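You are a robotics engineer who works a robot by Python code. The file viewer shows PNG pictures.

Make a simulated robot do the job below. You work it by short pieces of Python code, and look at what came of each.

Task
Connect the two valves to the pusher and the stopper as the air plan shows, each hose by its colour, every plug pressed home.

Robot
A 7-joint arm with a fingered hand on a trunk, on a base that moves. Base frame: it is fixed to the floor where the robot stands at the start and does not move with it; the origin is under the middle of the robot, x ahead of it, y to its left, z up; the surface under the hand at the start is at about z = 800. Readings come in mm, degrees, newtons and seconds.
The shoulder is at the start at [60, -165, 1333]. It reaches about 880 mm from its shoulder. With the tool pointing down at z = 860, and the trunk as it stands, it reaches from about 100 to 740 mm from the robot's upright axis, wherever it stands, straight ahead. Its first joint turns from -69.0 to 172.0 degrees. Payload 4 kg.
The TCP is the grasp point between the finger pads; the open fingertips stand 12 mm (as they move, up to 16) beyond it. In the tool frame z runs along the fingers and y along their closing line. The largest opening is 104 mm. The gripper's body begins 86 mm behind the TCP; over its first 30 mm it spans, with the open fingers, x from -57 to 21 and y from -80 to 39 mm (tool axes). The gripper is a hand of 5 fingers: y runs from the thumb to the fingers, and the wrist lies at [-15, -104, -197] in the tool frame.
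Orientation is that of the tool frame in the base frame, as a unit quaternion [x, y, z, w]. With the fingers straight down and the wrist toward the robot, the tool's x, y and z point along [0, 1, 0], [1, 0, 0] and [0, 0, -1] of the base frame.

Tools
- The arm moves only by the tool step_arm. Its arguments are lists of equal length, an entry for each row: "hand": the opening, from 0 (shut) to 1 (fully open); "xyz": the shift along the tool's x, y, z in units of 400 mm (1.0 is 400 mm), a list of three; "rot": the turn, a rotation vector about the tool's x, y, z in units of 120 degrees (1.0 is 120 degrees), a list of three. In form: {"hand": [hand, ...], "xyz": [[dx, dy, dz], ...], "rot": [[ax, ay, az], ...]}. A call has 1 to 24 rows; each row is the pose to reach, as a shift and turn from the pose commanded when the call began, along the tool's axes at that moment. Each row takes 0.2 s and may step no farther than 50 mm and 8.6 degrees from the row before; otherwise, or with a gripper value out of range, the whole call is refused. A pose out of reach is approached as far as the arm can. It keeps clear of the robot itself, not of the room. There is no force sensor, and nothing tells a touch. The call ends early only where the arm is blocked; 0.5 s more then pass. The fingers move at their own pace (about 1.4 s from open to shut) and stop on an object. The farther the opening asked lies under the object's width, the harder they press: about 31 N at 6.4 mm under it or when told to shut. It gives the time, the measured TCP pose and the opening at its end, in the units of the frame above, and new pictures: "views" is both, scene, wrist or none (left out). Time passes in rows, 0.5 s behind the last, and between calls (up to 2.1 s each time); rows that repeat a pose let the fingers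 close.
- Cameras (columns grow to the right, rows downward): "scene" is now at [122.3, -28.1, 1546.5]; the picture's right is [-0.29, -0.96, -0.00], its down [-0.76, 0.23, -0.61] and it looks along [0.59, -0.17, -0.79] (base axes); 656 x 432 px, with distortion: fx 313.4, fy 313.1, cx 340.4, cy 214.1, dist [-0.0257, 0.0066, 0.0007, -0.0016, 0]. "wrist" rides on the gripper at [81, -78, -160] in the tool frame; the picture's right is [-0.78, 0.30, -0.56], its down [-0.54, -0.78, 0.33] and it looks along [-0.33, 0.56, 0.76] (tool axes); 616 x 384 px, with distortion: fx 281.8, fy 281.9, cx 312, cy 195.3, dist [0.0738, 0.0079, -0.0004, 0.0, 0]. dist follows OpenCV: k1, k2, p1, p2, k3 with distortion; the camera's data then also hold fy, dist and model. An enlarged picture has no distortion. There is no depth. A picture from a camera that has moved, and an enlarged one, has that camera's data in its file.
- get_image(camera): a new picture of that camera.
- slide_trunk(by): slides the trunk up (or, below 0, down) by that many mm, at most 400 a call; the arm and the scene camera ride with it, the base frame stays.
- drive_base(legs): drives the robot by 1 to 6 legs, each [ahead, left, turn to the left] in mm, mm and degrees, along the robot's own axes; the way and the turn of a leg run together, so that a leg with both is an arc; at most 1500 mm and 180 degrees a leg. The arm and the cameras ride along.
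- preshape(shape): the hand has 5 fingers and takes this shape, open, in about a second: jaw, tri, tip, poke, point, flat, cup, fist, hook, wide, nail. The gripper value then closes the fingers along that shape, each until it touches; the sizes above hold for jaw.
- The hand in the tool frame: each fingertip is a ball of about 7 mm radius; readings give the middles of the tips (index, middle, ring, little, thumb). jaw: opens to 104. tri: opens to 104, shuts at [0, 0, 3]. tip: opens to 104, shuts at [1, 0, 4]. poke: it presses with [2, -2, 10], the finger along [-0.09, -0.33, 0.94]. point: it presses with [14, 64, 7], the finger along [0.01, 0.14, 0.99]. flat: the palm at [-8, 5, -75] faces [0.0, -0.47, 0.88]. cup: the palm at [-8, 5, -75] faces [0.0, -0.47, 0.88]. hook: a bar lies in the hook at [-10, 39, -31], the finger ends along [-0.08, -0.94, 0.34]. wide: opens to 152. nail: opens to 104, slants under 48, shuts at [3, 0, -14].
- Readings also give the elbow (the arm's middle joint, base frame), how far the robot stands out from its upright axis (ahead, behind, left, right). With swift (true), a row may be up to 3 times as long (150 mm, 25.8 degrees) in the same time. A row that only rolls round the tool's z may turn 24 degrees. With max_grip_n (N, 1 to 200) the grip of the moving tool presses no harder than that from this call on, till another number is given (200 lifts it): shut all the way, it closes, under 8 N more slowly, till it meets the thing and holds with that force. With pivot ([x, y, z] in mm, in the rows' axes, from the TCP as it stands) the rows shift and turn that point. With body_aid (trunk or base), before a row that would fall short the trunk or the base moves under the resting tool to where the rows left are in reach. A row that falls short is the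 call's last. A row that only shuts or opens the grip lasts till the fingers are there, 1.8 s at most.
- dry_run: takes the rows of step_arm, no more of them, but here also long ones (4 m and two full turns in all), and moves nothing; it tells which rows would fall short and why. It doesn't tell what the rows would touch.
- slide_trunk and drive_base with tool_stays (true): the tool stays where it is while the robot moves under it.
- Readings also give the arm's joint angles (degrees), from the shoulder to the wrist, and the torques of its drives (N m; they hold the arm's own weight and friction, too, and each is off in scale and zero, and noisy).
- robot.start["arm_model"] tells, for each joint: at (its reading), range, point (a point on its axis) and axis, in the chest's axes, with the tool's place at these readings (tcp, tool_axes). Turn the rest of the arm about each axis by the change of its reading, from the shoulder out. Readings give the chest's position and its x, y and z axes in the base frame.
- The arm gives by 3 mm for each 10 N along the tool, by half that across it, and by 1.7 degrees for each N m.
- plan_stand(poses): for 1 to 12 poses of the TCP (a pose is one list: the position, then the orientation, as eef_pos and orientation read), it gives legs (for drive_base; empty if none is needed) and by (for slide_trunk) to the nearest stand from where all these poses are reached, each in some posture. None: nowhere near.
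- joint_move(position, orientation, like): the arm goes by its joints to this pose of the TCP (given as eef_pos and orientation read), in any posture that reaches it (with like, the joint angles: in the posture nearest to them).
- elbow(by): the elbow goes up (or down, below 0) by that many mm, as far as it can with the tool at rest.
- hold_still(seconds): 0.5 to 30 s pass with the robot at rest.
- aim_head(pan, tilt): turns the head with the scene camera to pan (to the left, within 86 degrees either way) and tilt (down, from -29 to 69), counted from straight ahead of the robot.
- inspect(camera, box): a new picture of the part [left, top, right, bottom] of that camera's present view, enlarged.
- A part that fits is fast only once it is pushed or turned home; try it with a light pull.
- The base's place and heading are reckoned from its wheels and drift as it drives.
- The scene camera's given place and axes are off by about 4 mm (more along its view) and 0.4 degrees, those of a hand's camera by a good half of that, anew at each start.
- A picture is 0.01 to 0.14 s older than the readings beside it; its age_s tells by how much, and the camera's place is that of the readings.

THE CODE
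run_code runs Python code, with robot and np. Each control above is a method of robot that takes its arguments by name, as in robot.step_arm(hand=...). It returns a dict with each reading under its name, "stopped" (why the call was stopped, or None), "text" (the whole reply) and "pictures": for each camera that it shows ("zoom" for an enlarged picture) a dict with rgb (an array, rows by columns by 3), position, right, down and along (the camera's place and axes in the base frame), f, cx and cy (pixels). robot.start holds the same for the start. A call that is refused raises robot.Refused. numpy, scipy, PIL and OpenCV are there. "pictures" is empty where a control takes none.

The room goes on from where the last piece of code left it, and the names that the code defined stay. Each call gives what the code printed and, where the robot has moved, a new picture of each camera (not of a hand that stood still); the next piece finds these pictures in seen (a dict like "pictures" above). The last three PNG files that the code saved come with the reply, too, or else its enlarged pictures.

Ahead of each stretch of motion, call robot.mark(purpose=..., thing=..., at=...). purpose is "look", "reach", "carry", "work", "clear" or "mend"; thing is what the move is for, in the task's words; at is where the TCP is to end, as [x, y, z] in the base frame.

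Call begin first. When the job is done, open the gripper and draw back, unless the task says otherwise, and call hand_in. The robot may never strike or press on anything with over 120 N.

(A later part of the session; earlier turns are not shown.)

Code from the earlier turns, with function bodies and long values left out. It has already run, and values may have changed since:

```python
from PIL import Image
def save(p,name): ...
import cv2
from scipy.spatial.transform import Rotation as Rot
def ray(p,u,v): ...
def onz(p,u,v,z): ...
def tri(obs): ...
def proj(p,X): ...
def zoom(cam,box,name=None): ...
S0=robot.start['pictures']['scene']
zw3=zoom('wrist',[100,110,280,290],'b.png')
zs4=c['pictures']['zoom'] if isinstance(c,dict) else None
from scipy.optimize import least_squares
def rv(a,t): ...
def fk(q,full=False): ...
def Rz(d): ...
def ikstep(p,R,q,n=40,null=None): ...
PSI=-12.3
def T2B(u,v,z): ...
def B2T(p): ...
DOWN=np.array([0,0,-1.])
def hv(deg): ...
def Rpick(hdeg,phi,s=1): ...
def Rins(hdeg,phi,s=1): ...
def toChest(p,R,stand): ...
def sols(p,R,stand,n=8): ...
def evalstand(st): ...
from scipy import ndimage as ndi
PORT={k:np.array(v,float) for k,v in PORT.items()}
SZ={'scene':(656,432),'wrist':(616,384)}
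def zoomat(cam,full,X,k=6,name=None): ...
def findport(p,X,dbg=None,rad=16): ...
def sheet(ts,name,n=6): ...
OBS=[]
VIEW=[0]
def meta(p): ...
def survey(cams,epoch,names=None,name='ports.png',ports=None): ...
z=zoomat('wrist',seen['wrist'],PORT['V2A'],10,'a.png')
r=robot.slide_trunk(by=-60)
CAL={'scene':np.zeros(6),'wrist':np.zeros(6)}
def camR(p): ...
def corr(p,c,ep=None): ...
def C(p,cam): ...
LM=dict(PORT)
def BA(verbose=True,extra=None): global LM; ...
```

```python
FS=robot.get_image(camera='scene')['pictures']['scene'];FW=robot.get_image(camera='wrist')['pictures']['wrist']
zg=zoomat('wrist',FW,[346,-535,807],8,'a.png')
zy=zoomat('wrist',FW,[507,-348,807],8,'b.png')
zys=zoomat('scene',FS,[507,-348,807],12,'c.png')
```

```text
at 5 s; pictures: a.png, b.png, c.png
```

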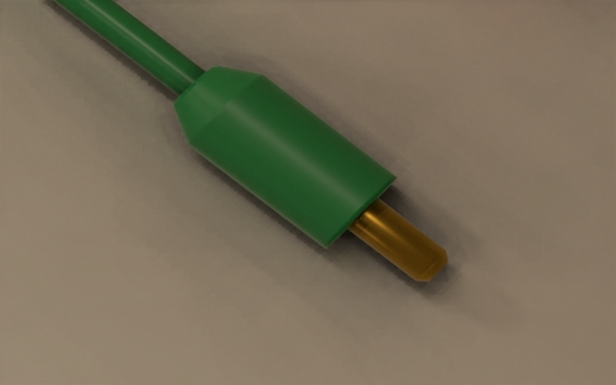

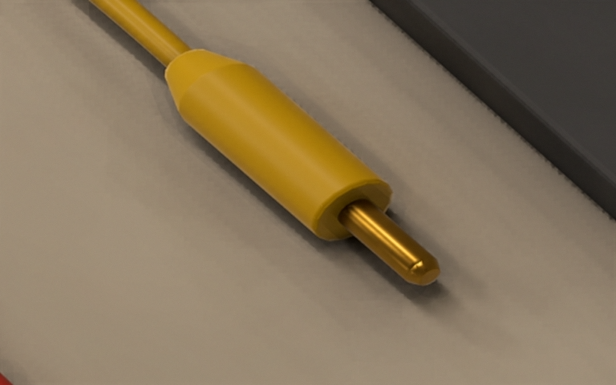

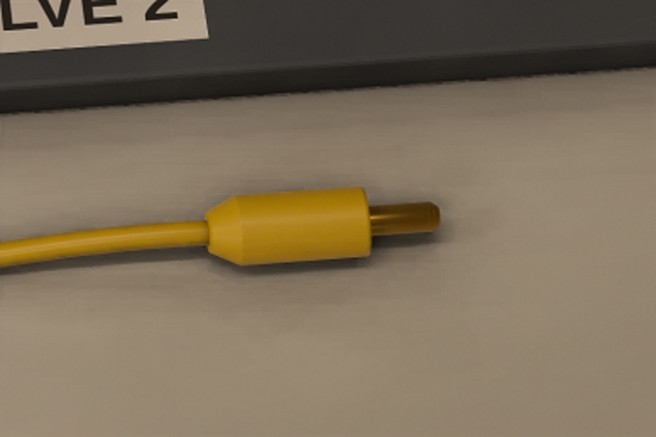

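```python
DIM=dict(R=7.5,Lb=26.,Lt=6.5,Rt=4.2,rp=3.0,Lp=14.5)
def basis(a):
    a=a/np.linalg.norm(a);t=np.array([0,0,1.]) if abs(a[2])<0.8 else np.array([1.,0,0])
    e1=np.cross(a,t);e1/=np.linalg.norm(e1);return a,e1,np.cross(a,e1)
TH=np.linspace(0,2*np.pi,72,endpoint=False)
def rings(D):
    return [[(-D['Lb']-D['Lt'],D['Rt']),(-D['Lb'],D['R']),(-0.7,D['R']),(0,D['R']-0.7)],[(0,D['rp']),(D['Lp']-1.5,D['rp']),(D['Lp'],D['rp']-1.2)]]
def hulls(p,F,a,D):
    a,e1,e2=basis(a);c=np.cos(TH)[:,None]*e1+np.sin(TH)[:,None]*e2;out=[]
    for rg in rings(D):
        P=np.vstack([F+s*a+r*c for s,r in rg]);uv=proj(p,P)
        idx=cv2.convexHull(uv.astype(np.float32),returnPoints=False)[:,0];out.append(uv[idx])
    return out
def sdist(h,q):
    e=np.roll(h,-1,0)-h;L=np.linalg.norm(e,axis=1);k=L>1e-6;n=np.stack([e[k,1],-e[k,0]],1)/L[k,None]
    if np.mean(np.sum((h[k]-h.mean(0))*n,1))<0:n=-n
    return np.max(q@n.T-np.sum(h[k]*n,1),1)
def plugmap(rgb,col):
    s=ndi.gaussian_filter(rgb.astype(float),(0.7,0.7,0));R,G,B=s[...,0],s[...,1],s[...,2];t=R+G+B+12
    if col=='yellow': m=((R+G)/2-B)/t*3;m=(m-0.30)/0.6
    elif col=='brass': m=((R+G)/2-B)/t*3;m=(m-0.28)/0.55
    elif col=='red': m=(R-G)/t*3;m=(m-0.25)/0.9
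    elif col=='green': m=(G-R)/t*3;m=(m+0.15)/0.7
    elif col=='blue': m=(B-R)/t*3;m=(m+0.25)/0.9
    return np.clip(m,0,1)
def edgepts(p,F,a,D,col,rng_mm,mask=None):
    hs=hulls(p,F,a,D);d=np.dot(F-p['position'],p['along']);ppm=p['f']/d;out=[]
    if 'maps' not in p: p['maps']={}
    for j,h in enumerate(hs):
        cc=col if j==0 else 'brass'
        if cc not in p['maps']: p['maps'][cc]=plugmap(p['rgb'],cc)
        M=p['maps'][cc];hh=np.vstack([h,h[:1]]);s=np.r_[0,np.cumsum(np.linalg.norm(np.diff(hh,axis=0),axis=1))]
        ss=np.arange(0,s[-1],(1.0 if j==0 else 0.6)*ppm);f=lambda t:np.stack([np.interp(t%s[-1],s,hh[:,0]),np.interp(t%s[-1],s,hh[:,1])],1)
        q=f(ss);tg=f(ss+1)-f(ss-1);n=np.stack([tg[:,1],-tg[:,0]],1);n/=np.linalg.norm(n,axis=1)[:,None]
        if np.mean(np.sum((q-h.mean(0))*n,1))<0:n=-n
        keep=sdist(hs[1-j],q)>0.8*ppm
        if j==0:
            tail=proj(p,F-a*(D['Lb']+D['Lt']));keep&=np.linalg.norm(q-tail,axis=1)>4.6*ppm
        ts=np.arange(-rng_mm*ppm,rng_mm*ppm+.01,0.5);pts=[];H,W=M.shape
        for qi,ni in zip(q[keep],n[keep]):
            if not(3<qi[0]<W-3 and 3<qi[1]<H-3): continue
            if mask is not None and mask[int(qi[1]),int(qi[0])]: continue
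            L=qi+ts[:,None]*ni;v=ndi.map_coordinates(M,[L[:,1],L[:,0]],order=1,mode='nearest')
            cr=np.where((v[:-1]>=.5)&(v[1:]<.5))[0]
            if len(cr)==0: continue
            i=cr[np.argmin(np.abs(ts[cr]))];t=ts[i]+0.5*(v[i]-.5)/(v[i]-v[i+1]);pts.append(qi+t*ni)
        out.append((np.array(pts).reshape(-1,2),ppm))
    return out
def fitplug(views,F,a,col,dims=False,prior=None,rngs=(5,3,1.5,1,0.7),name='fit.png',masks=None,pw=1.0):
    F=np.array(F,float);a=np.array(a,float)/np.linalg.norm(a);D=dict(DIM);keys=list(D)
    for rg in rngs:
        E=[edgepts(p,F,a,D,col,rg,masks[i] if masks else None) for i,p in enumerate(views)];_,e1,e2=basis(a)
        def un(x):
            aa=a+x[3]*e1/30+x[4]*e2/30;aa=aa/np.linalg.norm(aa)
            DD={k:D[k]+(x[5+i] if dims else 0) for i,k in enumerate(keys)};return F+x[:3],aa,DD
        def res(x):
            FF,aa,DD=un(x);out=[]
            for p,e in zip(views,E):
                for j,(h,(q,ppm)) in enumerate(zip(hulls(p,FF,aa,DD),e)):
                    if len(q): out.append(sdist(h,q)/ppm*(pw if j else 1))
            out.append(x*0.02)
            if prior: out.append(np.array(prior(FF,aa),float))
            return np.concatenate(out)
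        s=least_squares(res,np.zeros(5+(len(keys) if dims else 0)),loss='cauchy',f_scale=max(0.15,rg/4),diff_step=None,x_scale=1.0,jac=lambda x:np.stack([(res(x+0.02*np.eye(len(x))[i])-res(x-0.02*np.eye(len(x))[i]))/0.04 for i in range(len(x))],1),max_nfev=15)
        F,a,D=un(s.x)
    ims=[]
    for p,e in zip(views,E):
        im=p['rgb'].copy()
        for h,(q,_) in zip(hulls(p,F,a,D),e):
            cv2.polylines(im,[np.round(h*8).astype(np.int32)],True,(255,255,255),1,cv2.LINE_AA,3)
            for x,y in q: cv2.circle(im,(int(round(x)),int(round(y))),1,(255,0,255),-1)
        ims.append(cv2.copyMakeBorder(im,0,440-im.shape[0],0,0,cv2.BORDER_CONSTANT))
    if name: Image.fromarray(np.hstack(ims)).save(name)
    print('fit rms %.2f n %s'%(np.sqrt(np.median(s.fun**2)),[[len(q) for q,_ in e] for e in E]))
    return (F,a,D) if dims else (F,a)
zgs=zoomat('scene',FS,[346,-535,807],12)
for col,vs,F in [('yellow',[C(zys,'scene'),C(zy,'wrist')],[506,-358,806]),('green',[C(zgs,'scene'),C(zg,'wrist')],[345,-545,805])]:
    F,a,D=fitplug(vs,F,hv(-102),col,dims=True,name=col+'.png',rngs=(8,5,3,1.5,1,0.7))
    with np.printoptions(precision=3): print(F,a,{k:round(float(v),2) for k,v in D.items()})
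```

```text
fit rms 0.08 n [[70, 50], [85, 50]]
[ 507.215 -357.031  807.527] [-0.211 -0.977 -0.005] {'R': 6.85, 'Lb': 26.26, 'Lt': 6.32, 'Rt': 3.83, 'rp': 2.88, 'Lp': 14.59}
fit rms 0.05 n [[71, 40], [75, 57]]
[ 345.096 -545.186  809.275] [-0.214 -0.977  0.026] {'R': 6.74, 'Lb': 26.19, 'Lt': 5.95, 'Rt': 3.61, 'rp': 2.81, 'Lp': 15.24}
at 5 s; pictures: yellow.png, green.png
```

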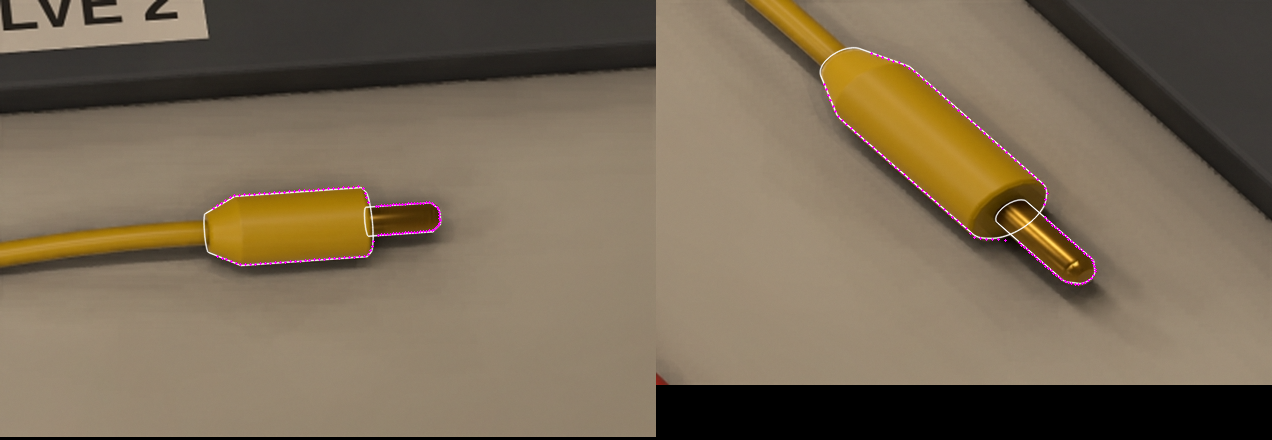

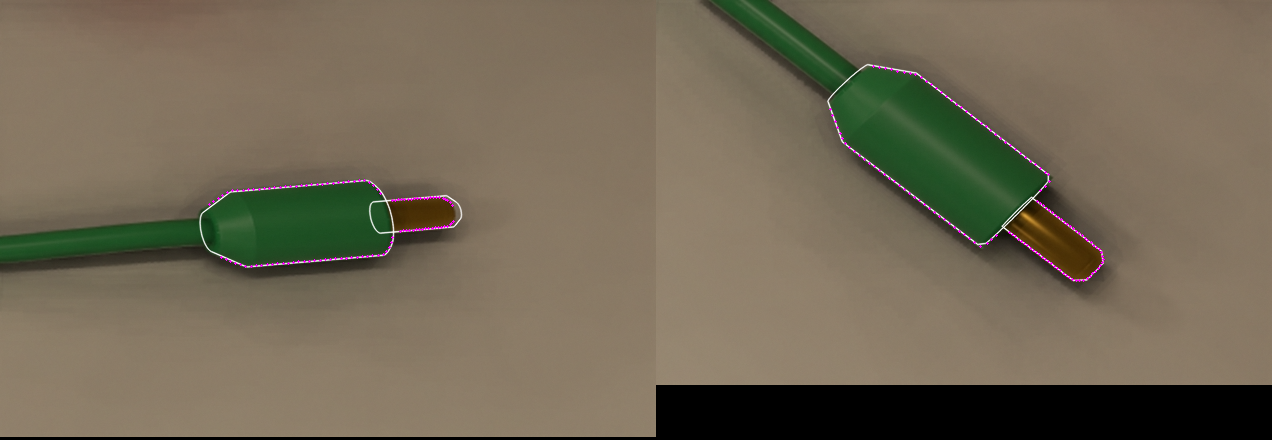

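```python
from scipy.interpolate import CubicSpline
from scipy.spatial.transform import RotationSpline, Slerp
DIM.update(R=6.85,Lb=26.2,Lt=6.1,Rt=3.75,rp=2.87,Lp=14.9)
ST={}
def upd(r):
    ST['r']=r;ST['p']=np.array(r['eef_pos'],float);ST['R']=Rot.from_quat(r['orientation']).as_matrix();ST['q']=np.array(r['joint angles'])
    ST['tips']=np.array(r['fingertips']);ST['w']=r['width']
upd(r);CMD={'p':ST['p'].copy(),'R':ST['R'].copy(),'h':1.0}
def ang(A,B): return np.degrees(np.linalg.norm(Rot.from_matrix(A.T@B).as_rotvec()))
def plan(wps,v=40,w=7.5,ease=(True,True),start=None):
    """smooth path through waypoints (p,R); returns list of (p,R) rows"""
    P=[start[0] if start else CMD['p']]+[np.array(x[0],float) for x in wps];Rs=[start[1] if start else CMD['R']]+[x[1] for x in wps]
    c=np.r_[0,np.cumsum([max(np.linalg.norm(P[i+1]-P[i])/v,ang(Rs[i],Rs[i+1])/w,1e-3) for i in range(len(wps))])]
    t=np.linspace(0,c[-1],801)
    PP=np.stack([np.interp(t,c,np.array(P)[:,i]) for i in range(3)],1)
    Q=Slerp(c,Rot.from_matrix(np.array(Rs)))(np.clip(t,0,c[-1])).as_quat()
    for i in range(1,len(Q)):
        if Q[i]@Q[i-1]<0:Q[i]*=-1
    if len(wps)>1:
        sg=min(1.0,0.45*np.diff(c).min())/c[-1]*800;n=min(799,int(4*sg)+1)
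        def sm(A):
            B=np.vstack([2*A[0]-A[n:0:-1],A,2*A[-1]-A[-2:-n-2:-1]]);return ndi.gaussian_filter1d(B,sg,axis=0)[n:-n]
        PP=sm(PP);Q=sm(Q)
    RR=Rot.from_quat(Q)
    ds=np.maximum(np.linalg.norm(np.diff(PP,axis=0),axis=1)/v,np.degrees((RR[:-1].inv()*RR[1:]).magnitude())/w)+1e-9
    s=np.r_[0,np.cumsum(ds)];L=s[-1]
    n=int(np.ceil(L+0.9*ease[0]+1.1*ease[1]));wt=np.ones(n)
    if n>1:
        if ease[0]: wt[0]=.35;wt[1]=min(wt[1],.75)
        if ease[1]: wt[-1]=.25;wt[-2]=min(wt[-2],.65)
    ss=np.cumsum(wt)/wt.sum()*L;idx=np.clip(np.searchsorted(s,ss),0,800)
    out=[(PP[i],RR[i].as_matrix()) for i in idx];out[-1]=(P[-1],Rs[-1]);return out
def rows(path,hand=None):
    n=len(path);h=CMD['h'] if hand is None else hand
    h=list(h) if np.ndim(h) else [h]*n
    return dict(hand=[float(x) for x in h],xyz=[(CMD['R'].T@(p-CMD['p'])/400).tolist() for p,R in path],rot=[(np.degrees(Rot.from_matrix(CMD['R'].T@R).as_rotvec())/120).tolist() for p,R in path])
def go(path,hand=None,quiet=False,**kw):
    n=len(path);h=CMD['h'] if hand is None else hand;h=list(h) if np.ndim(h) else [h]*n
    for i in range(0,n,24):
        pa=path[i:i+24];hh=h[i:i+24]
        r=robot.step_arm(**rows(pa,hh),**kw);upd(r)
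        CMD.update(p=np.array(pa[-1][0],float),R=pa[-1][1],h=hh[-1])
        if r['stopped']:
            print('STOPPED',r['text']);return r
    if not quiet: status()
    return r
def status():
    print('t',ST['r']['clock'],'p',ST['p'],'meas-cmd',ST['p']-CMD['p'],'rot',np.round(np.degrees(Rot.from_matrix(ST['R']@CMD['R'].T).as_rotvec()),2).tolist(),'w',ST['w'],'idx',ST['tips'][0],'th',ST['tips'][4],'\n  q',ST['q'],'tq',ST['r']['joint torques'],'chest z',ST['r']['chest position'][2])
def chest(): return np.array(ST['r']['chest position']),np.array(ST['r']['chest axes']).T
def sim(path,q=None,null=0.03,every=3):
    q=ST['q'].copy() if q is None else q;cp,cR=chest()
    for i,(p,R) in enumerate(path):
        q,e,a=ikstep(cR.T@(p-cp),cR.T@R,q,6,null);q,e,a=ikstep(cR.T@(p-cp),cR.T@R,q,4)
        if i%every==0 or i==len(path)-1 or e>2: print(i,np.round(q).astype(int),round(e,1),round(a,1))
    return q
PINCH=np.array([0.5,-0.3,3.3])
def tcp_for(G,R,pin=None): return np.array(G,float)-R@(PINCH if pin is None else pin)
Fy=np.array([507.2,-357.0,807.3]);ay=hv(-102.2)
Rg=Rpick(-102.2,45,-1);Gy=Fy-14*ay
pre=tcp_for(Gy+[0,0,45],Rg)
path=plan([(pre+[-15,-40,70],Slerp([0,1],Rot.from_matrix([CMD['R'],Rg]))(0.85).as_matrix()),(pre,Rg)])
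print(len(path));sim(path)
print(robot.dry_run(**rows(path,0.3))['text'])
```

```text
12
0 [ 41 133 -70 124 -63  21 164] 0.0 0.0
2 [-11 147 -50 136 -41 -22 163] 4.9 0.9
3 [-21 147 -39 140 -15 -32 144] 10.1 2.2
6 [-53 145   7 138  32 -69 115] 0.0 0.0
8 [-66 147  28 127  44 -87 111] 68.9 10.2
9 [-66 147  32 122  47 -91 113] 132.1 19.4
10 [-66 147  33 119  48 -93 115] 169.9 24.9
11 [-66 147  33 118  49 -93 116] 183.4 26.9
every row is in reach
fingertips at the last pose, as now bent (base frame): [[566.0, -354.0, 852.0], [511.0, -313.0, 893.0], [507.0, -318.0, 910.0], [505.0, -320.0, 923.0], [450.0, -329.0, 853.0]]
at 5 s; pictures: scene, wrist
```

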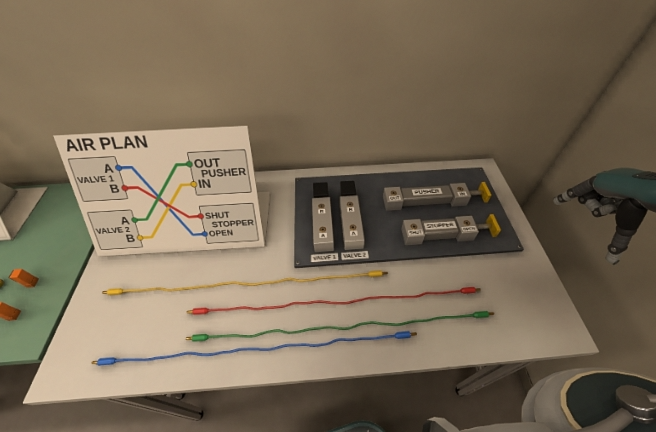

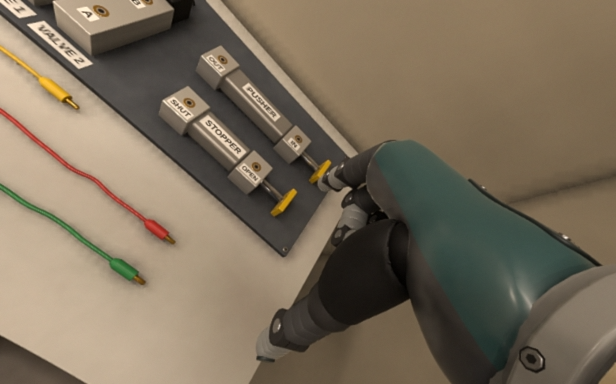

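```python
robot.mark(purpose='reach',thing='yellow hose, right plug',at=[float(x) for x in tcp_for(Gy,Rg)])
r=go(path,0.26);print(r['elbow'])
survey(['scene','wrist'],1)
```

```text
t 10.2 p [ 508.6 -340.6  852.4] meas-cmd [-2.3  0.8 -2.6] rot [0.05, 0.39, -0.0] w 25.9 idx [-0.3 20.5  4. ] th [  0.  -22.2   2.9] 
  q [  24.8   32.3  -61.9  109.7  -16.3 -113.9   45.2] tq [6.68, 1.9, 3.82, 3.64, -0.75, -0.32, 0.0] chest z 1272.7
[271.5, -467.8, 1007.7]
scene [('V1B', 16.6), ('V1A', 16.6), ('V2B', 16.5), ('V2A', 16.6), ('OUT', 16.9), ('SHUT', 17.0), ('OPEN', 17.8), ('IN', 17.6)]
wrist [('V2B', 18.6), ('V2A', 17.8)]
at 10 s; pictures: scene, wrist, ports.png
```

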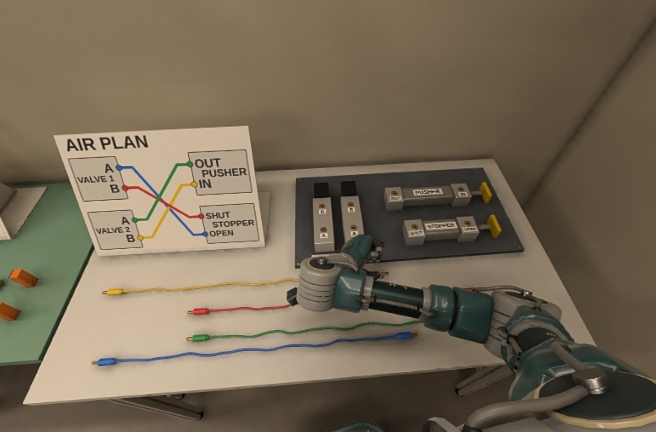

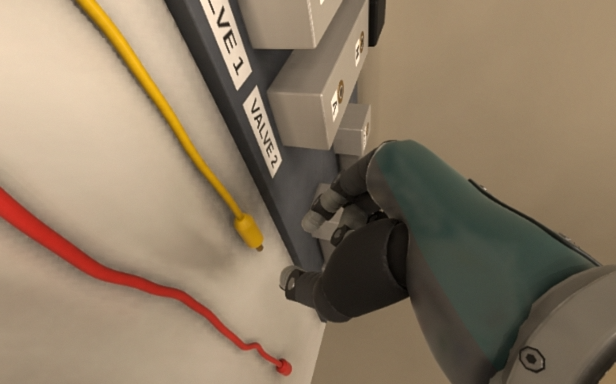

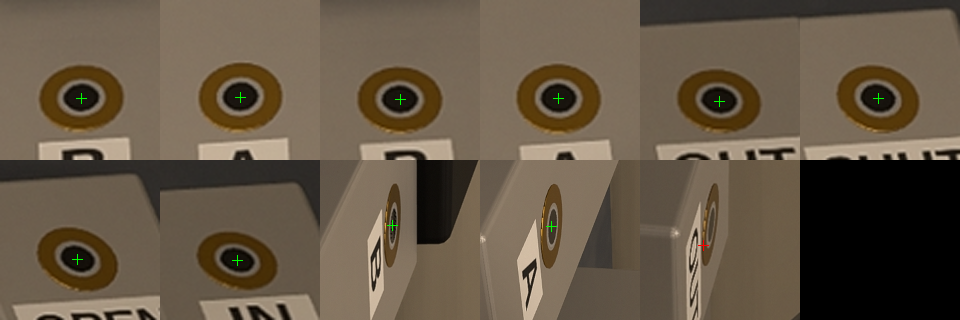

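```python
def addplug(key,p,cam,ep,view,F,a,col,rngs=(4,2,1,0.7),name=None):
    pc=C(p,cam);d0=(np.array(F)-pc['position']);d0/=np.linalg.norm(d0);F0=np.array(F);a0=np.array(a)
    F1,a1=fitplug([pc],F,a,col,name=name,rngs=rngs,prior=lambda FF,aa:[(FF-F0)@d0*0.5,*((aa-a0)*30)])
    u,v=proj(pc,F1);OBS.append(dict(cam=cam,ep=ep,view=view,k=key,p={k:v_ for k,v_ in p.items() if k not in('rgb','maps')},u=u,v=v,sd=0.2))
    LM.setdefault(key,np.array(F,float))
vw=VIEW[0]
FW2=robot.get_image(camera='wrist')['pictures']['wrist'];FS2=robot.get_image(camera='scene')['pictures']['scene']
zy2=zoomat('wrist',FW2,Fy-8*ay,5)
addplug('yR',zy2,'wrist',1,vw,Fy,ay,'yellow',name='a.png',rngs=(8,5,3,1.5,0.7))
addplug('yR',zy,'wrist',1,4,Fy,ay,'yellow');addplug('yR',zys,'scene',1,3,Fy,ay,'yellow')
Fg=np.array([345.1,-545.2,808.5])
addplug('gR',zg,'wrist',1,4,Fg,ay,'green');addplug('gR',zgs,'scene',1,3,Fg,ay,'green')
addplug('yR',zw3,'wrist',0,2,Fy,ay,'yellow');addplug('gR',zw3,'wrist',0,2,Fg,ay,'green')
addplug('yR',zs4,'scene',0,1,Fy,ay,'yellow');addplug('gR',zs4,'scene',0,1,Fg,ay,'green')
BA(extra=lambda s,w,L:[(L['yR'][2]-L['gR'][2])/0.3]);
def overlay_tips(p,cam,name,extra=()):
    pc=C(p,cam);im=p['rgb'].copy()
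    for t in ST['tips'][[0,4]]:
        X=ST['p']+ST['R']@t;u,v=proj(pc,X);d=np.dot(X-pc['position'],pc['along'])
        cv2.circle(im,(int(u*8),int(v*8)),int(7*p['f']/d*8),(0,255,0),1,cv2.LINE_AA,3)
    for X in extra:
        u,v=proj(pc,X);cv2.drawMarker(im,(int(round(u)),int(round(v))),(255,0,0),cv2.MARKER_CROSS,12,1)
    Image.fromarray(im).save(name)
overlay_tips(zoomat('wrist',FW2,ST['p'],3.5),'wrist','b.png')
overlay_tips(zoomat('scene',FS2,ST['p'],8),'scene','c.png')
```

```text
fit rms 0.04 n [[58, 12]]
fit rms 0.04 n [[83, 53]]
fit rms 0.05 n [[70, 52]]
fit rms 0.05 n [[76, 57]]
fit rms 0.06 n [[72, 47]]
fit rms 0.12 n [[74, 53]]
fit rms 0.06 n [[69, 50]]
fit rms 0.13 n [[65, 49]]
fit rms 0.05 n [[72, 45]]
scene [ 0.   -1.   -1.08  0.13  0.02 -0.04] [1.93 1.85 3.02 0.11 0.11 0.1 ]
wrist [-0.35  0.58  1.64 -0.33  0.08 -0.06] [1.25 1.55 2.05 0.12 0.08 0.08]
ep [-0.98 -1.36  0.13]
rms 0.06029365953458348 view noise [0.05 0.04 0.06 0.02 0.02 0.02]
IN [ 663.77 -645.53  851.03] [2.24 0.8  1.07] [ 786.06 -489.31  851.03]
OPEN [ 555.66 -601.79  851.05] [2.05 0.84 1.06] [ 671.1  -469.6   851.05]
OUT [ 703.07 -463.66  851.  ] [2.1  1.15 1.09] [ 785.7  -303.24  851.  ]
SHUT [ 584.32 -468.74  851.08] [1.96 1.1  1.06] [ 670.76 -333.5   851.08]
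V1A [ 642.08 -248.86  851.01] [1.91 1.66 1.07] [ 680.35 -106.37  851.01]
V1B [ 715.34 -264.73  851.07] [2.01 1.66 1.08] [ 755.32 -106.26  851.07]
V2A [ 626.2  -322.19  851.1 ] [1.92 1.46 1.06] [ 680.46 -181.4   851.1 ]
V2B [ 699.53 -338.03  851.02] [2.01 1.45 1.07] [ 755.48 -181.25  851.02]
gR [ 345.25 -546.23  805.8 ] [2.03 1.01 0.98] [ 453.68 -460.15  805.8 ]
yR [ 507.46 -357.54  805.8 ] [1.91 1.35 0.97] [ 571.98 -241.23  805.8 ]
at 10 s; pictures: a.png, b.png, c.png
```

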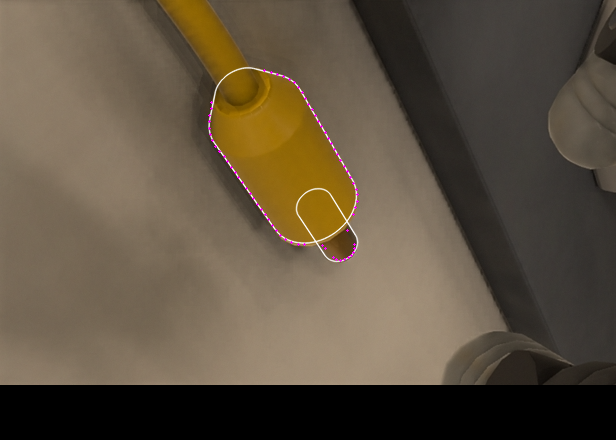

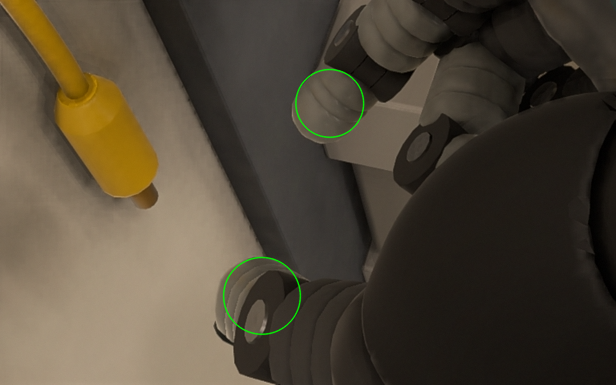

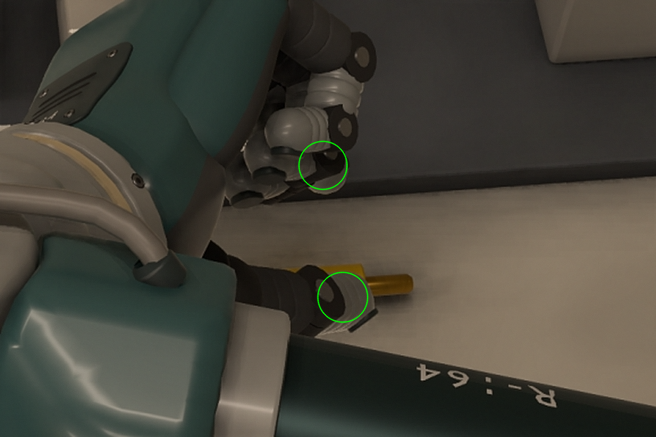

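```python
def sync(): CMD.update(p=ST['p'].copy(),R=ST['R'].copy())
PINCH=np.array([0,-0.7,3.5])
Fy=LM['yR'].copy();Gy=Fy-14*ay+[0,0,1.5]
sync();path=plan([(tcp_for(Gy,Rg),Rg)],v=16)
print(len(path),robot.dry_run(**rows(path))['text'])
r=go(path);print(r['elbow'])
def look(X,kw=3.5,ks=8,extra=()):
    global FW,FS,ZW,ZS
    FW=robot.get_image(camera='wrist')['pictures']['wrist'];FS=robot.get_image(camera='scene')['pictures']['scene']
    ZW=zoomat('wrist',FW,X,kw);ZS=zoomat('scene',FS,X,ks)
    overlay_tips(ZW,'wrist','w.png',extra);overlay_tips(ZS,'scene','s.png',extra)
look(ST['p'],extra=[Gy])
print('pinch',ST['p']+ST['R']@PINCH,'want',Gy)
```

```text
5 every row is in reach
fingertips at the last pose, as now bent (base frame): [[531.0, -348.0, 809.0], [514.0, -314.0, 851.0], [510.0, -319.0, 868.0], [508.0, -322.0, 881.0], [491.0, -339.0, 809.0]]
t 11.5 p [ 512.1 -342.5  812. ] meas-cmd [ 0.5 -0.9  2.2] rot [0.01, 0.03, -0.03] w 25.9 idx [-0.3 20.5  4. ] th [  0.  -22.2   2.9] 
  q [  22.6   30.8  -62.9  102.8  -18.2 -108.3   48.6] tq [6.59, 1.77, 4.0, 3.38, -0.71, -0.02, 0.11] chest z 1272.7
[264.8, -460.8, 997.4]
pinch [ 510.9 -344.8  809.5] want [ 510.4 -343.9  807.3]
at 12 s; pictures: scene, wrist, w.png, s.png
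```

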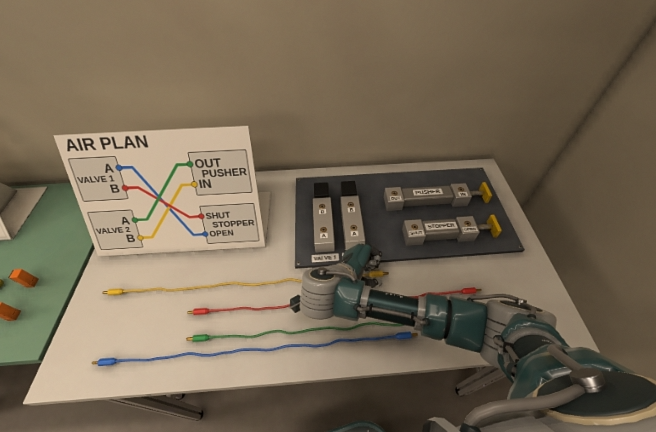

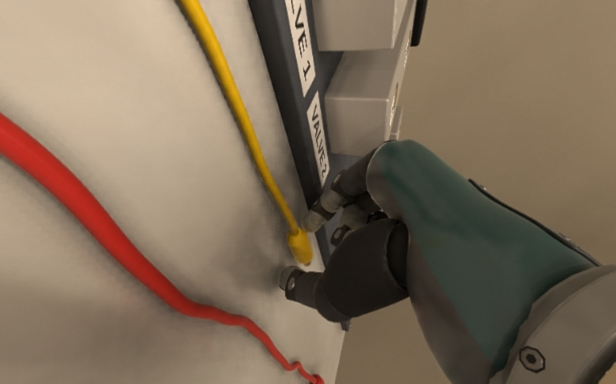

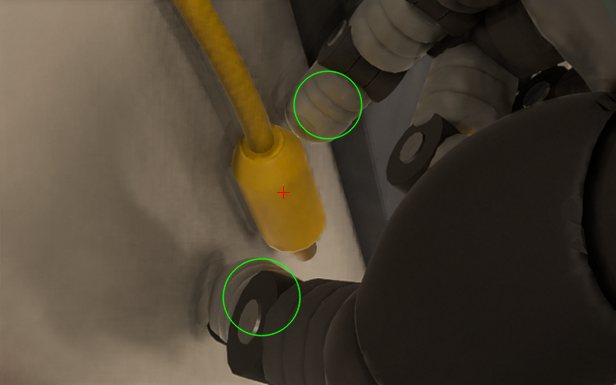

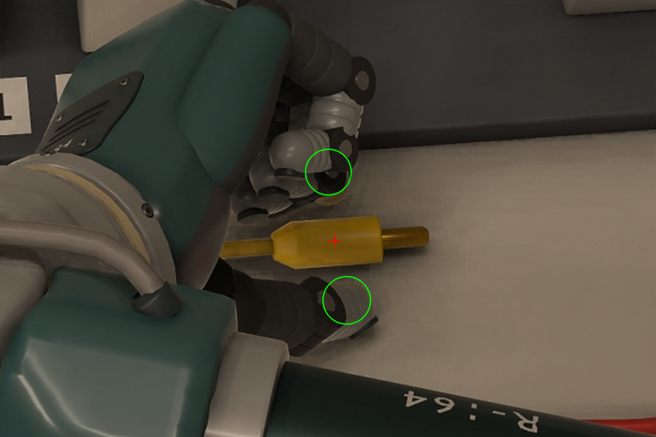

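```python
F1,a1=fitplug([C(ZS,'scene'),C(ZW,'wrist')],Fy,ay,'yellow',rngs=(2,1,0.7),name=None);print(F1,a1*100)
p=CMD['p']+[-0.3,0.5,-2.0]
r=go([(p,CMD['R'])]*2,[0.26,0.26],quiet=True) if False else None
r=go([(p,CMD['R']),(p,CMD['R'])],[0.22,0.0])
look(ST['p'],extra=[Gy])
F1,a1=fitplug([C(ZS,'scene'),C(ZW,'wrist')],Fy,ay,'yellow',rngs=(3,2,1,0.7));print(F1,a1*100)
print('tool',ST['R'].T@(F1-ST['p']),ST['R'].T@a1*100)
```

```text
fit rms 0.07 n [[69, 51], [48, 0]]
[ 507.1 -357.   806.8] [-21.1 -97.7  -0.8]
t 12.6 p [ 513.  -340.3  810.3] meas-cmd [1.7 0.8 2.5] rot [-0.19, -0.13, -0.04] w 16.7 idx [ 1.4 13.3  2.5] th [-0.5 -9.3  1.2] 
  q [  22.6   30.6  -62.9  102.5  -18.4 -108.    48.8] tq [6.06, 1.77, 3.54, 3.61, -0.17, -0.04, 0.04] chest z 1272.7
fit rms 0.07 n [[44, 52], [36, 0]]
[ 509.2 -357.3  806.9] [-21.4 -97.7   0.6]
tool [-9.9 -0.1 14.7] [-71.   -0.2  70.5]
at 13 s; pictures: scene, wrist, w.png, s.png, fit.png
```

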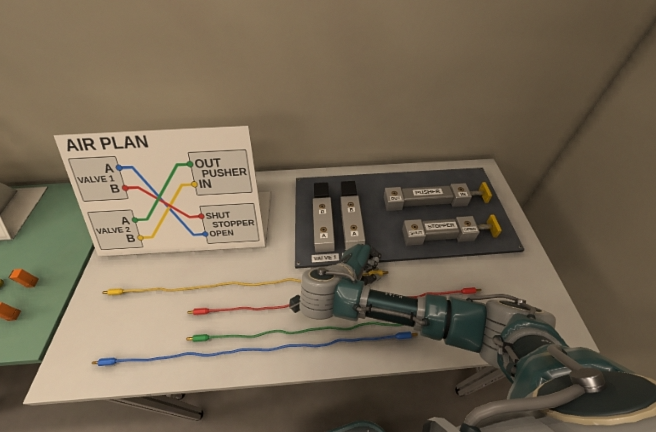

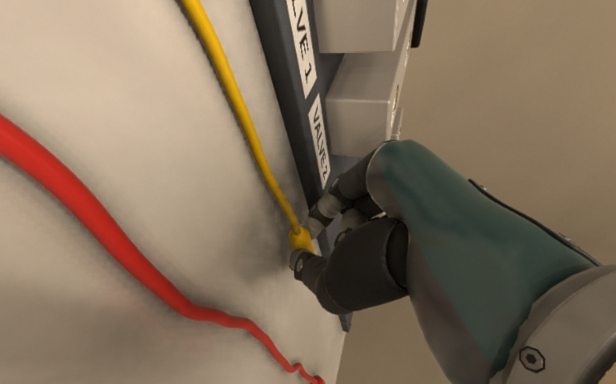

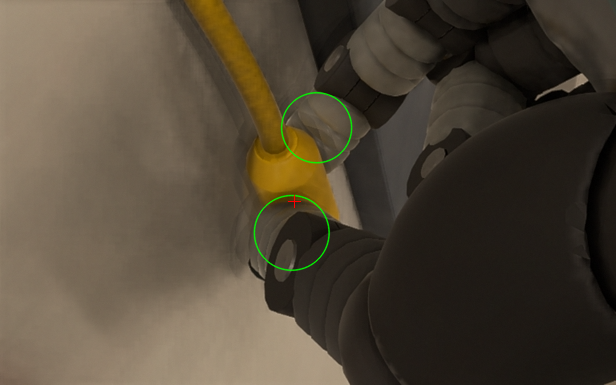

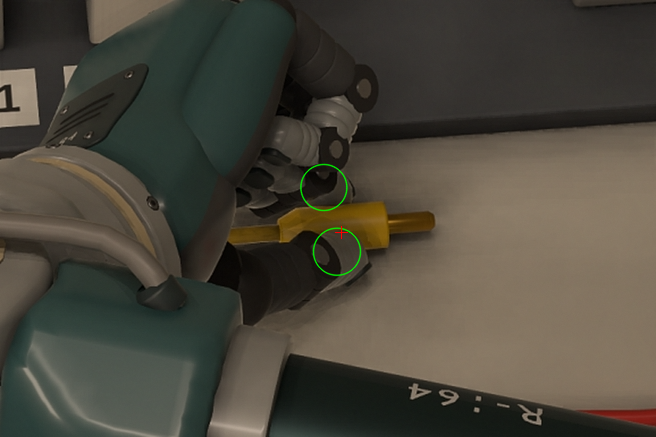

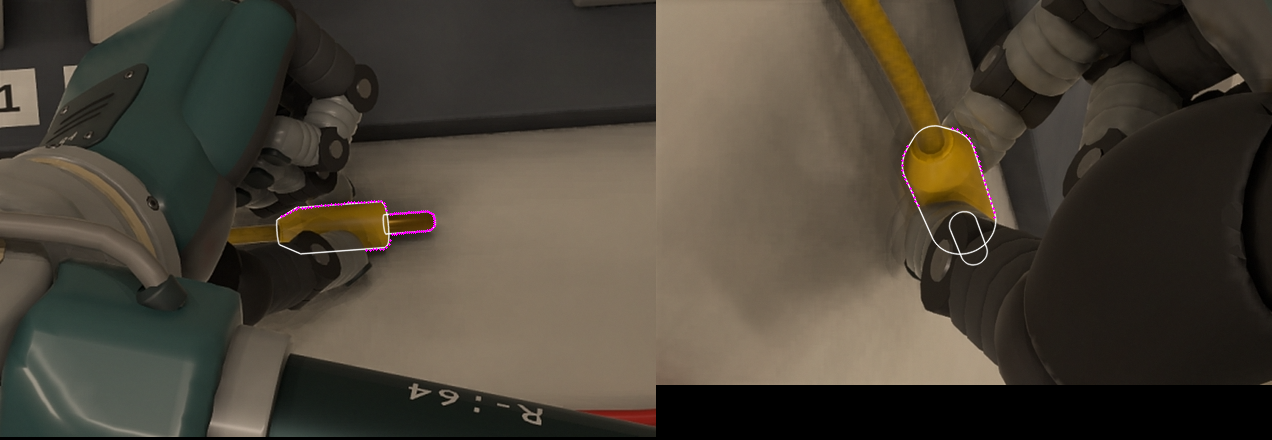

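```python
r=robot.get_image(camera='wrist');print(r['text'])
look(ST['p'],6,14)
```

```text
taken
at 13 s; pictures: w.png, s.png
```

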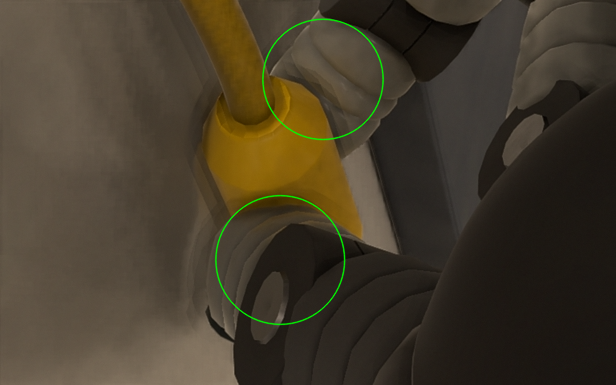

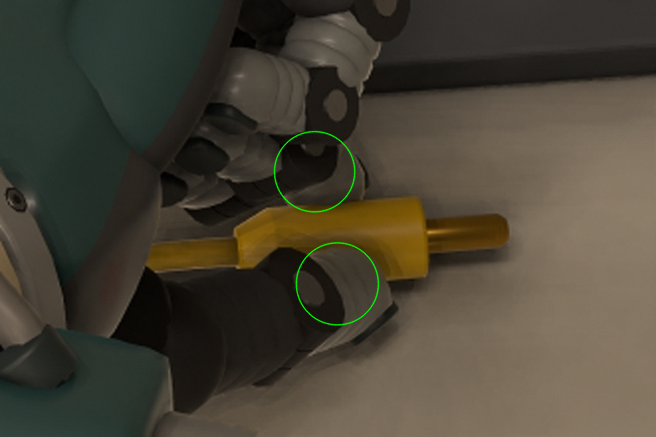

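```python
def align(a,b):
    a=a/np.linalg.norm(a);b=b/np.linalg.norm(b);c=np.cross(a,b);s=np.linalg.norm(c)
    return np.eye(3) if s<1e-9 else rv(c/s,np.arctan2(s,a@b))
def inspose(P,dz,Rn,Ft,at):
    R=align(Rn@at,DOWN)@Rn
    return np.array(P)+[0,0,dz+DIM['Lp']]-R@Ft,R
def mixR(A,B,t): return Slerp([0,1],Rot.from_matrix([A,B]))(t).as_matrix()
Ft=ST['R'].T@(F1-ST['p']);at=ST['R'].T@a1
Rn=Rins(72+PSI,45,-1)
ph,Rh=inspose(PORT['IN'],14,Rn,Ft,at)
p0=CMD['p'];R0=CMD['R']
path=plan([(p0+[0,-8,45],R0),(p0*.65+ph*.35+[-15,0,105],mixR(R0,Rh,.42)),(ph+[-8,20,50],mixR(R0,Rh,.95)),(ph,Rh)],v=36,w=7)
print(len(path),robot.dry_run(**rows(path))['text'])
robot.mark(purpose='carry',thing='yellow hose plug to pusher IN',at=[float(x) for x in inspose(PORT['IN'],-15,Rn,Ft,at)[0]])
r=go(path);print(r['elbow'])
look(ST['p']+ST['R']@Ft,4,8,extra=[PORT['IN']])
```

```text
17 every row is in reach
fingertips at the last pose, as now bent (base frame): [[675.0, -653.0, 900.0], [636.0, -685.0, 932.0], [625.0, -697.0, 927.0], [618.0, -708.0, 922.0], [655.0, -643.0, 899.0]]
t 16.7 p [ 663.  -647.9  898.6] meas-cmd [0.9 0.7 1.3] rot [-0.07, -0.22, -0.04] w 0.0 idx [  5.3 -12.8  -4.4] th [-5.8 10.4 -3.8] 
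  q [ 16.   54.4  -5.1  56.1 101.8 -42.8  -2.9] tq [7.61, 11.28, 5.36, 3.12, 0.35, 0.81, -0.06] chest z 1271.7
[214.5, -577.7, 1085.5]
at 17 s; pictures: scene, wrist, w.png, s.png
```

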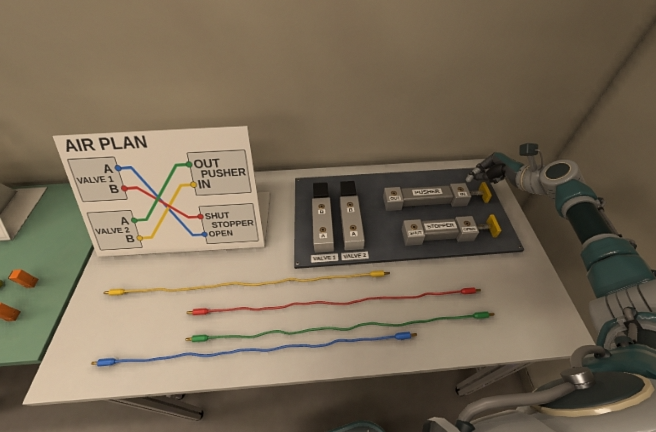

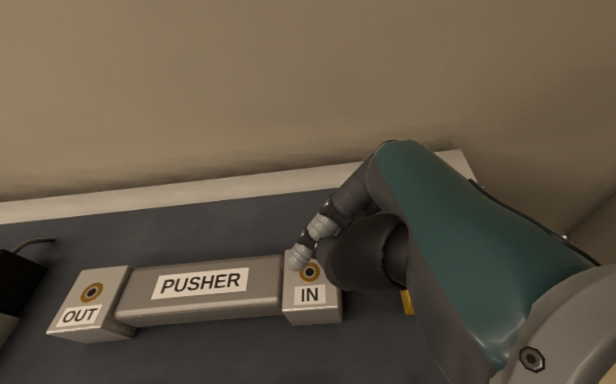

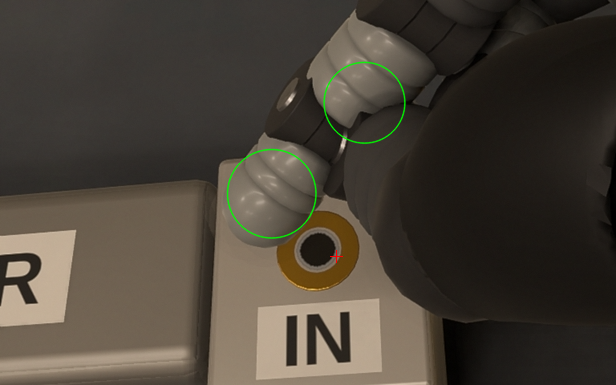

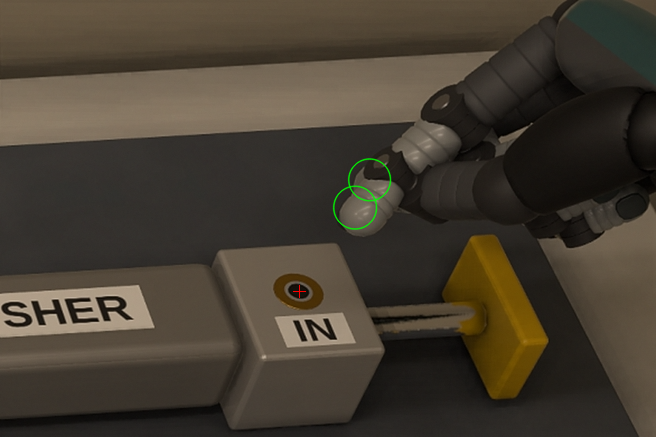

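```python
survey(['scene','wrist'],1)
z=zoomat('wrist',FW,PORT['IN'],6);o=findport(z,PORT['IN']+[0,3,0]);print(o)
BA(extra=lambda s,w,L:[(L['yR'][2]-L['gR'][2])/0.3]);
zys=zoomat('scene',FS,LM['yR'],12)
def fit_on_table(views,F,a,col,z=None,name='fit.png',rngs=(6,3,1.5,0.7)):
    z=LM['gR'][2] if z is None else z
    return fitplug(views,F,a,col,name=name,rngs=rngs,prior=lambda FF,aa:[(FF[2]-z)*0.7,aa[2]*20])
Fy,ay=fit_on_table([C(zys,'scene')],LM['yR'],ay,'yellow');print(Fy,ay*100)
zoomat('scene',FS,ST['p']+[0,-20,20],7,'a.png')
```

```text
scene [('V1B', 16.7), ('V1A', 16.6), ('V2B', 16.7), ('V2A', 16.6), ('OUT', 16.9), ('SHUT', 17.1), ('OPEN', 17.7), ('IN', 17.6)]
wrist [('OUT', 20.9), ('IN', 17.5)]
(np.float64(283.9814607788336), np.float64(180.67905720141607), np.True_, np.float64(17.514010292840126))
scene [ 0.95 -3.59  0.06  0.15 -0.05 -0.1 ] [1.36 1.49 2.03 0.09 0.09 0.08]
wrist [ 1.75 -1.1   3.21 -0.21  0.08 -0.1 ] [0.67 1.13 1.43 0.08 0.08 0.08]
ep [-1.11 -1.44  0.13]
rms 0.06022139005801166 view noise [0.07 0.06 0.06 0.03 0.02 0.02]
IN [ 666.8  -645.6   852.52] [1.43 0.63 0.55] [ 789.02 -488.73  852.52]
OPEN [ 558.72 -602.09  852.51] [1.43 0.62 0.55] [ 674.16 -469.25  852.51]
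OUT [ 705.77 -463.88  852.55] [1.42 0.81 0.54] [ 788.39 -302.88  852.55]
SHUT [ 587.16 -469.16  852.51] [1.43 0.74 0.53] [ 673.63 -333.31  852.51]
V1A [ 644.52 -249.45  852.49] [1.5  1.01 0.56] [ 682.86 -106.42  852.49]
V1B [ 717.76 -265.14  852.56] [1.5  1.03 0.57] [ 757.77 -106.15  852.56]
V2A [ 628.78 -322.7   852.56] [1.47 0.92 0.54] [ 683.09 -181.34  852.56]
V2B [ 702.07 -338.4   852.48] [1.46 0.93 0.55] [ 758.05 -181.07  852.48]
gR [ 348.52 -547.    807.17] [1.56 0.65 0.57] [ 457.04 -460.2   807.17]
yR [ 510.28 -358.24  807.21] [1.51 0.84 0.53] [ 574.88 -241.31  807.21]
fit rms 0.05 n [[70, 51]]
[ 510.  -362.4  807.2] [-22.1 -97.5  -0.4]
at 17 s; pictures: ports.png, fit.png, a.png
```

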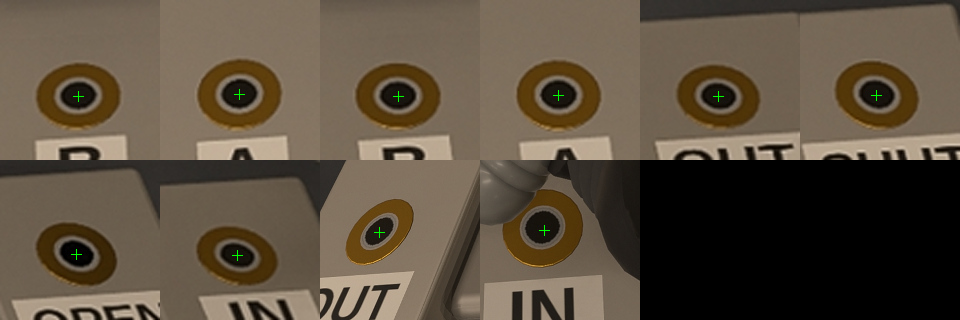

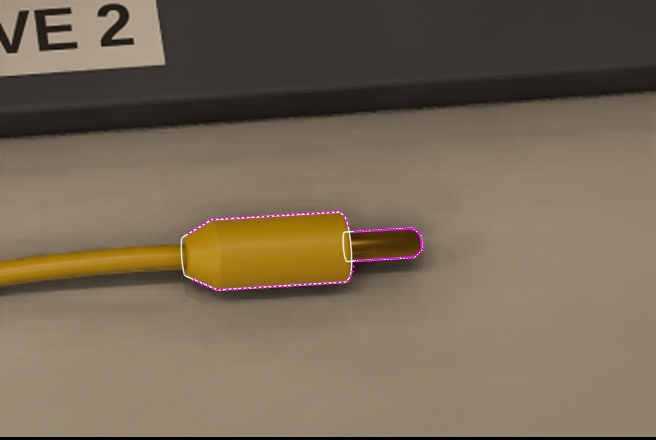

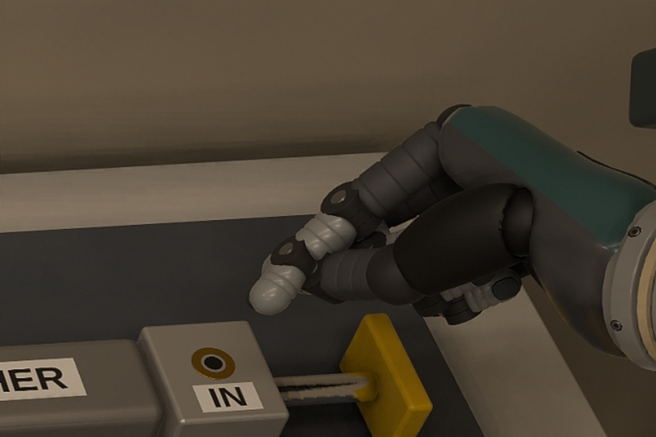

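```python
for o in OBS[::-1]:
    if o['cam']=='wrist' and o['k']=='IN': o['sd']=0.6;break
hy=np.degrees(np.arctan2(ay[1],ay[0]))
Rg=Rpick(hy,50,-1);Gy=Fy-14*ay
robot.mark(purpose='mend',thing='yellow hose, right plug (slipped out, grip anew)',at=[float(x) for x in tcp_for(Gy,Rg)])
sync();p0=CMD['p'];R0=CMD['R'];pg=tcp_for(Gy+[0,0,9],Rg)
path=plan([(p0*.75+pg*.25+[-15,0,60],mixR(R0,Rg,.25)),(pg+[0,-15,60],mixR(R0,Rg,.92)),(pg,Rg)],v=42,w=7.8)
print(len(path),robot.dry_run(**rows(path))['text'])
r=go(path,0.26,max_grip_n=8);print(r['elbow'])
print('pinch',ST['p']+ST['R']@PINCH,'want',Gy)
look(ST['p'],4,10,extra=[Gy])
F1,a1=fitplug([C(ZS,'scene'),C(ZW,'wrist')],Fy,ay,'yellow',rngs=(3,2,1,0.7));print(F1,a1*100)
```

```text
14 every row is in reach
fingertips at the last pose, as now bent (base frame): [[502.0, -338.0, 820.0], [520.0, -319.0, 868.0], [514.0, -323.0, 887.0], [512.0, -330.0, 897.0], [524.0, -351.0, 827.0]]
t 19.9 p [ 514.3 -346.6  819.3] meas-cmd [0.  0.1 0.3] rot [-0.19, 0.07, 0.33] w 28.4 idx [-0.7 20.4  3.9] th [  0.7 -21.7   3.7] 
  q [  21.2   33.2  -59.1  106.7  -15.5 -105.9   49.4] tq [6.72, 2.84, 4.51, 3.7, -0.77, -0.1, -0.01] chest z 1273.8
[255.3, -473.1, 1003.7]
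pinch [ 513.1 -348.7  816.6] want [ 513.1 -348.7  807.3]
fit rms 0.10 n [[45, 51], [43, 5]]
[ 509.5 -362.1  808.5] [-20.  -97.8  -5.3]
at 20 s; pictures: scene, wrist, w.png, s.png, fit.png
```

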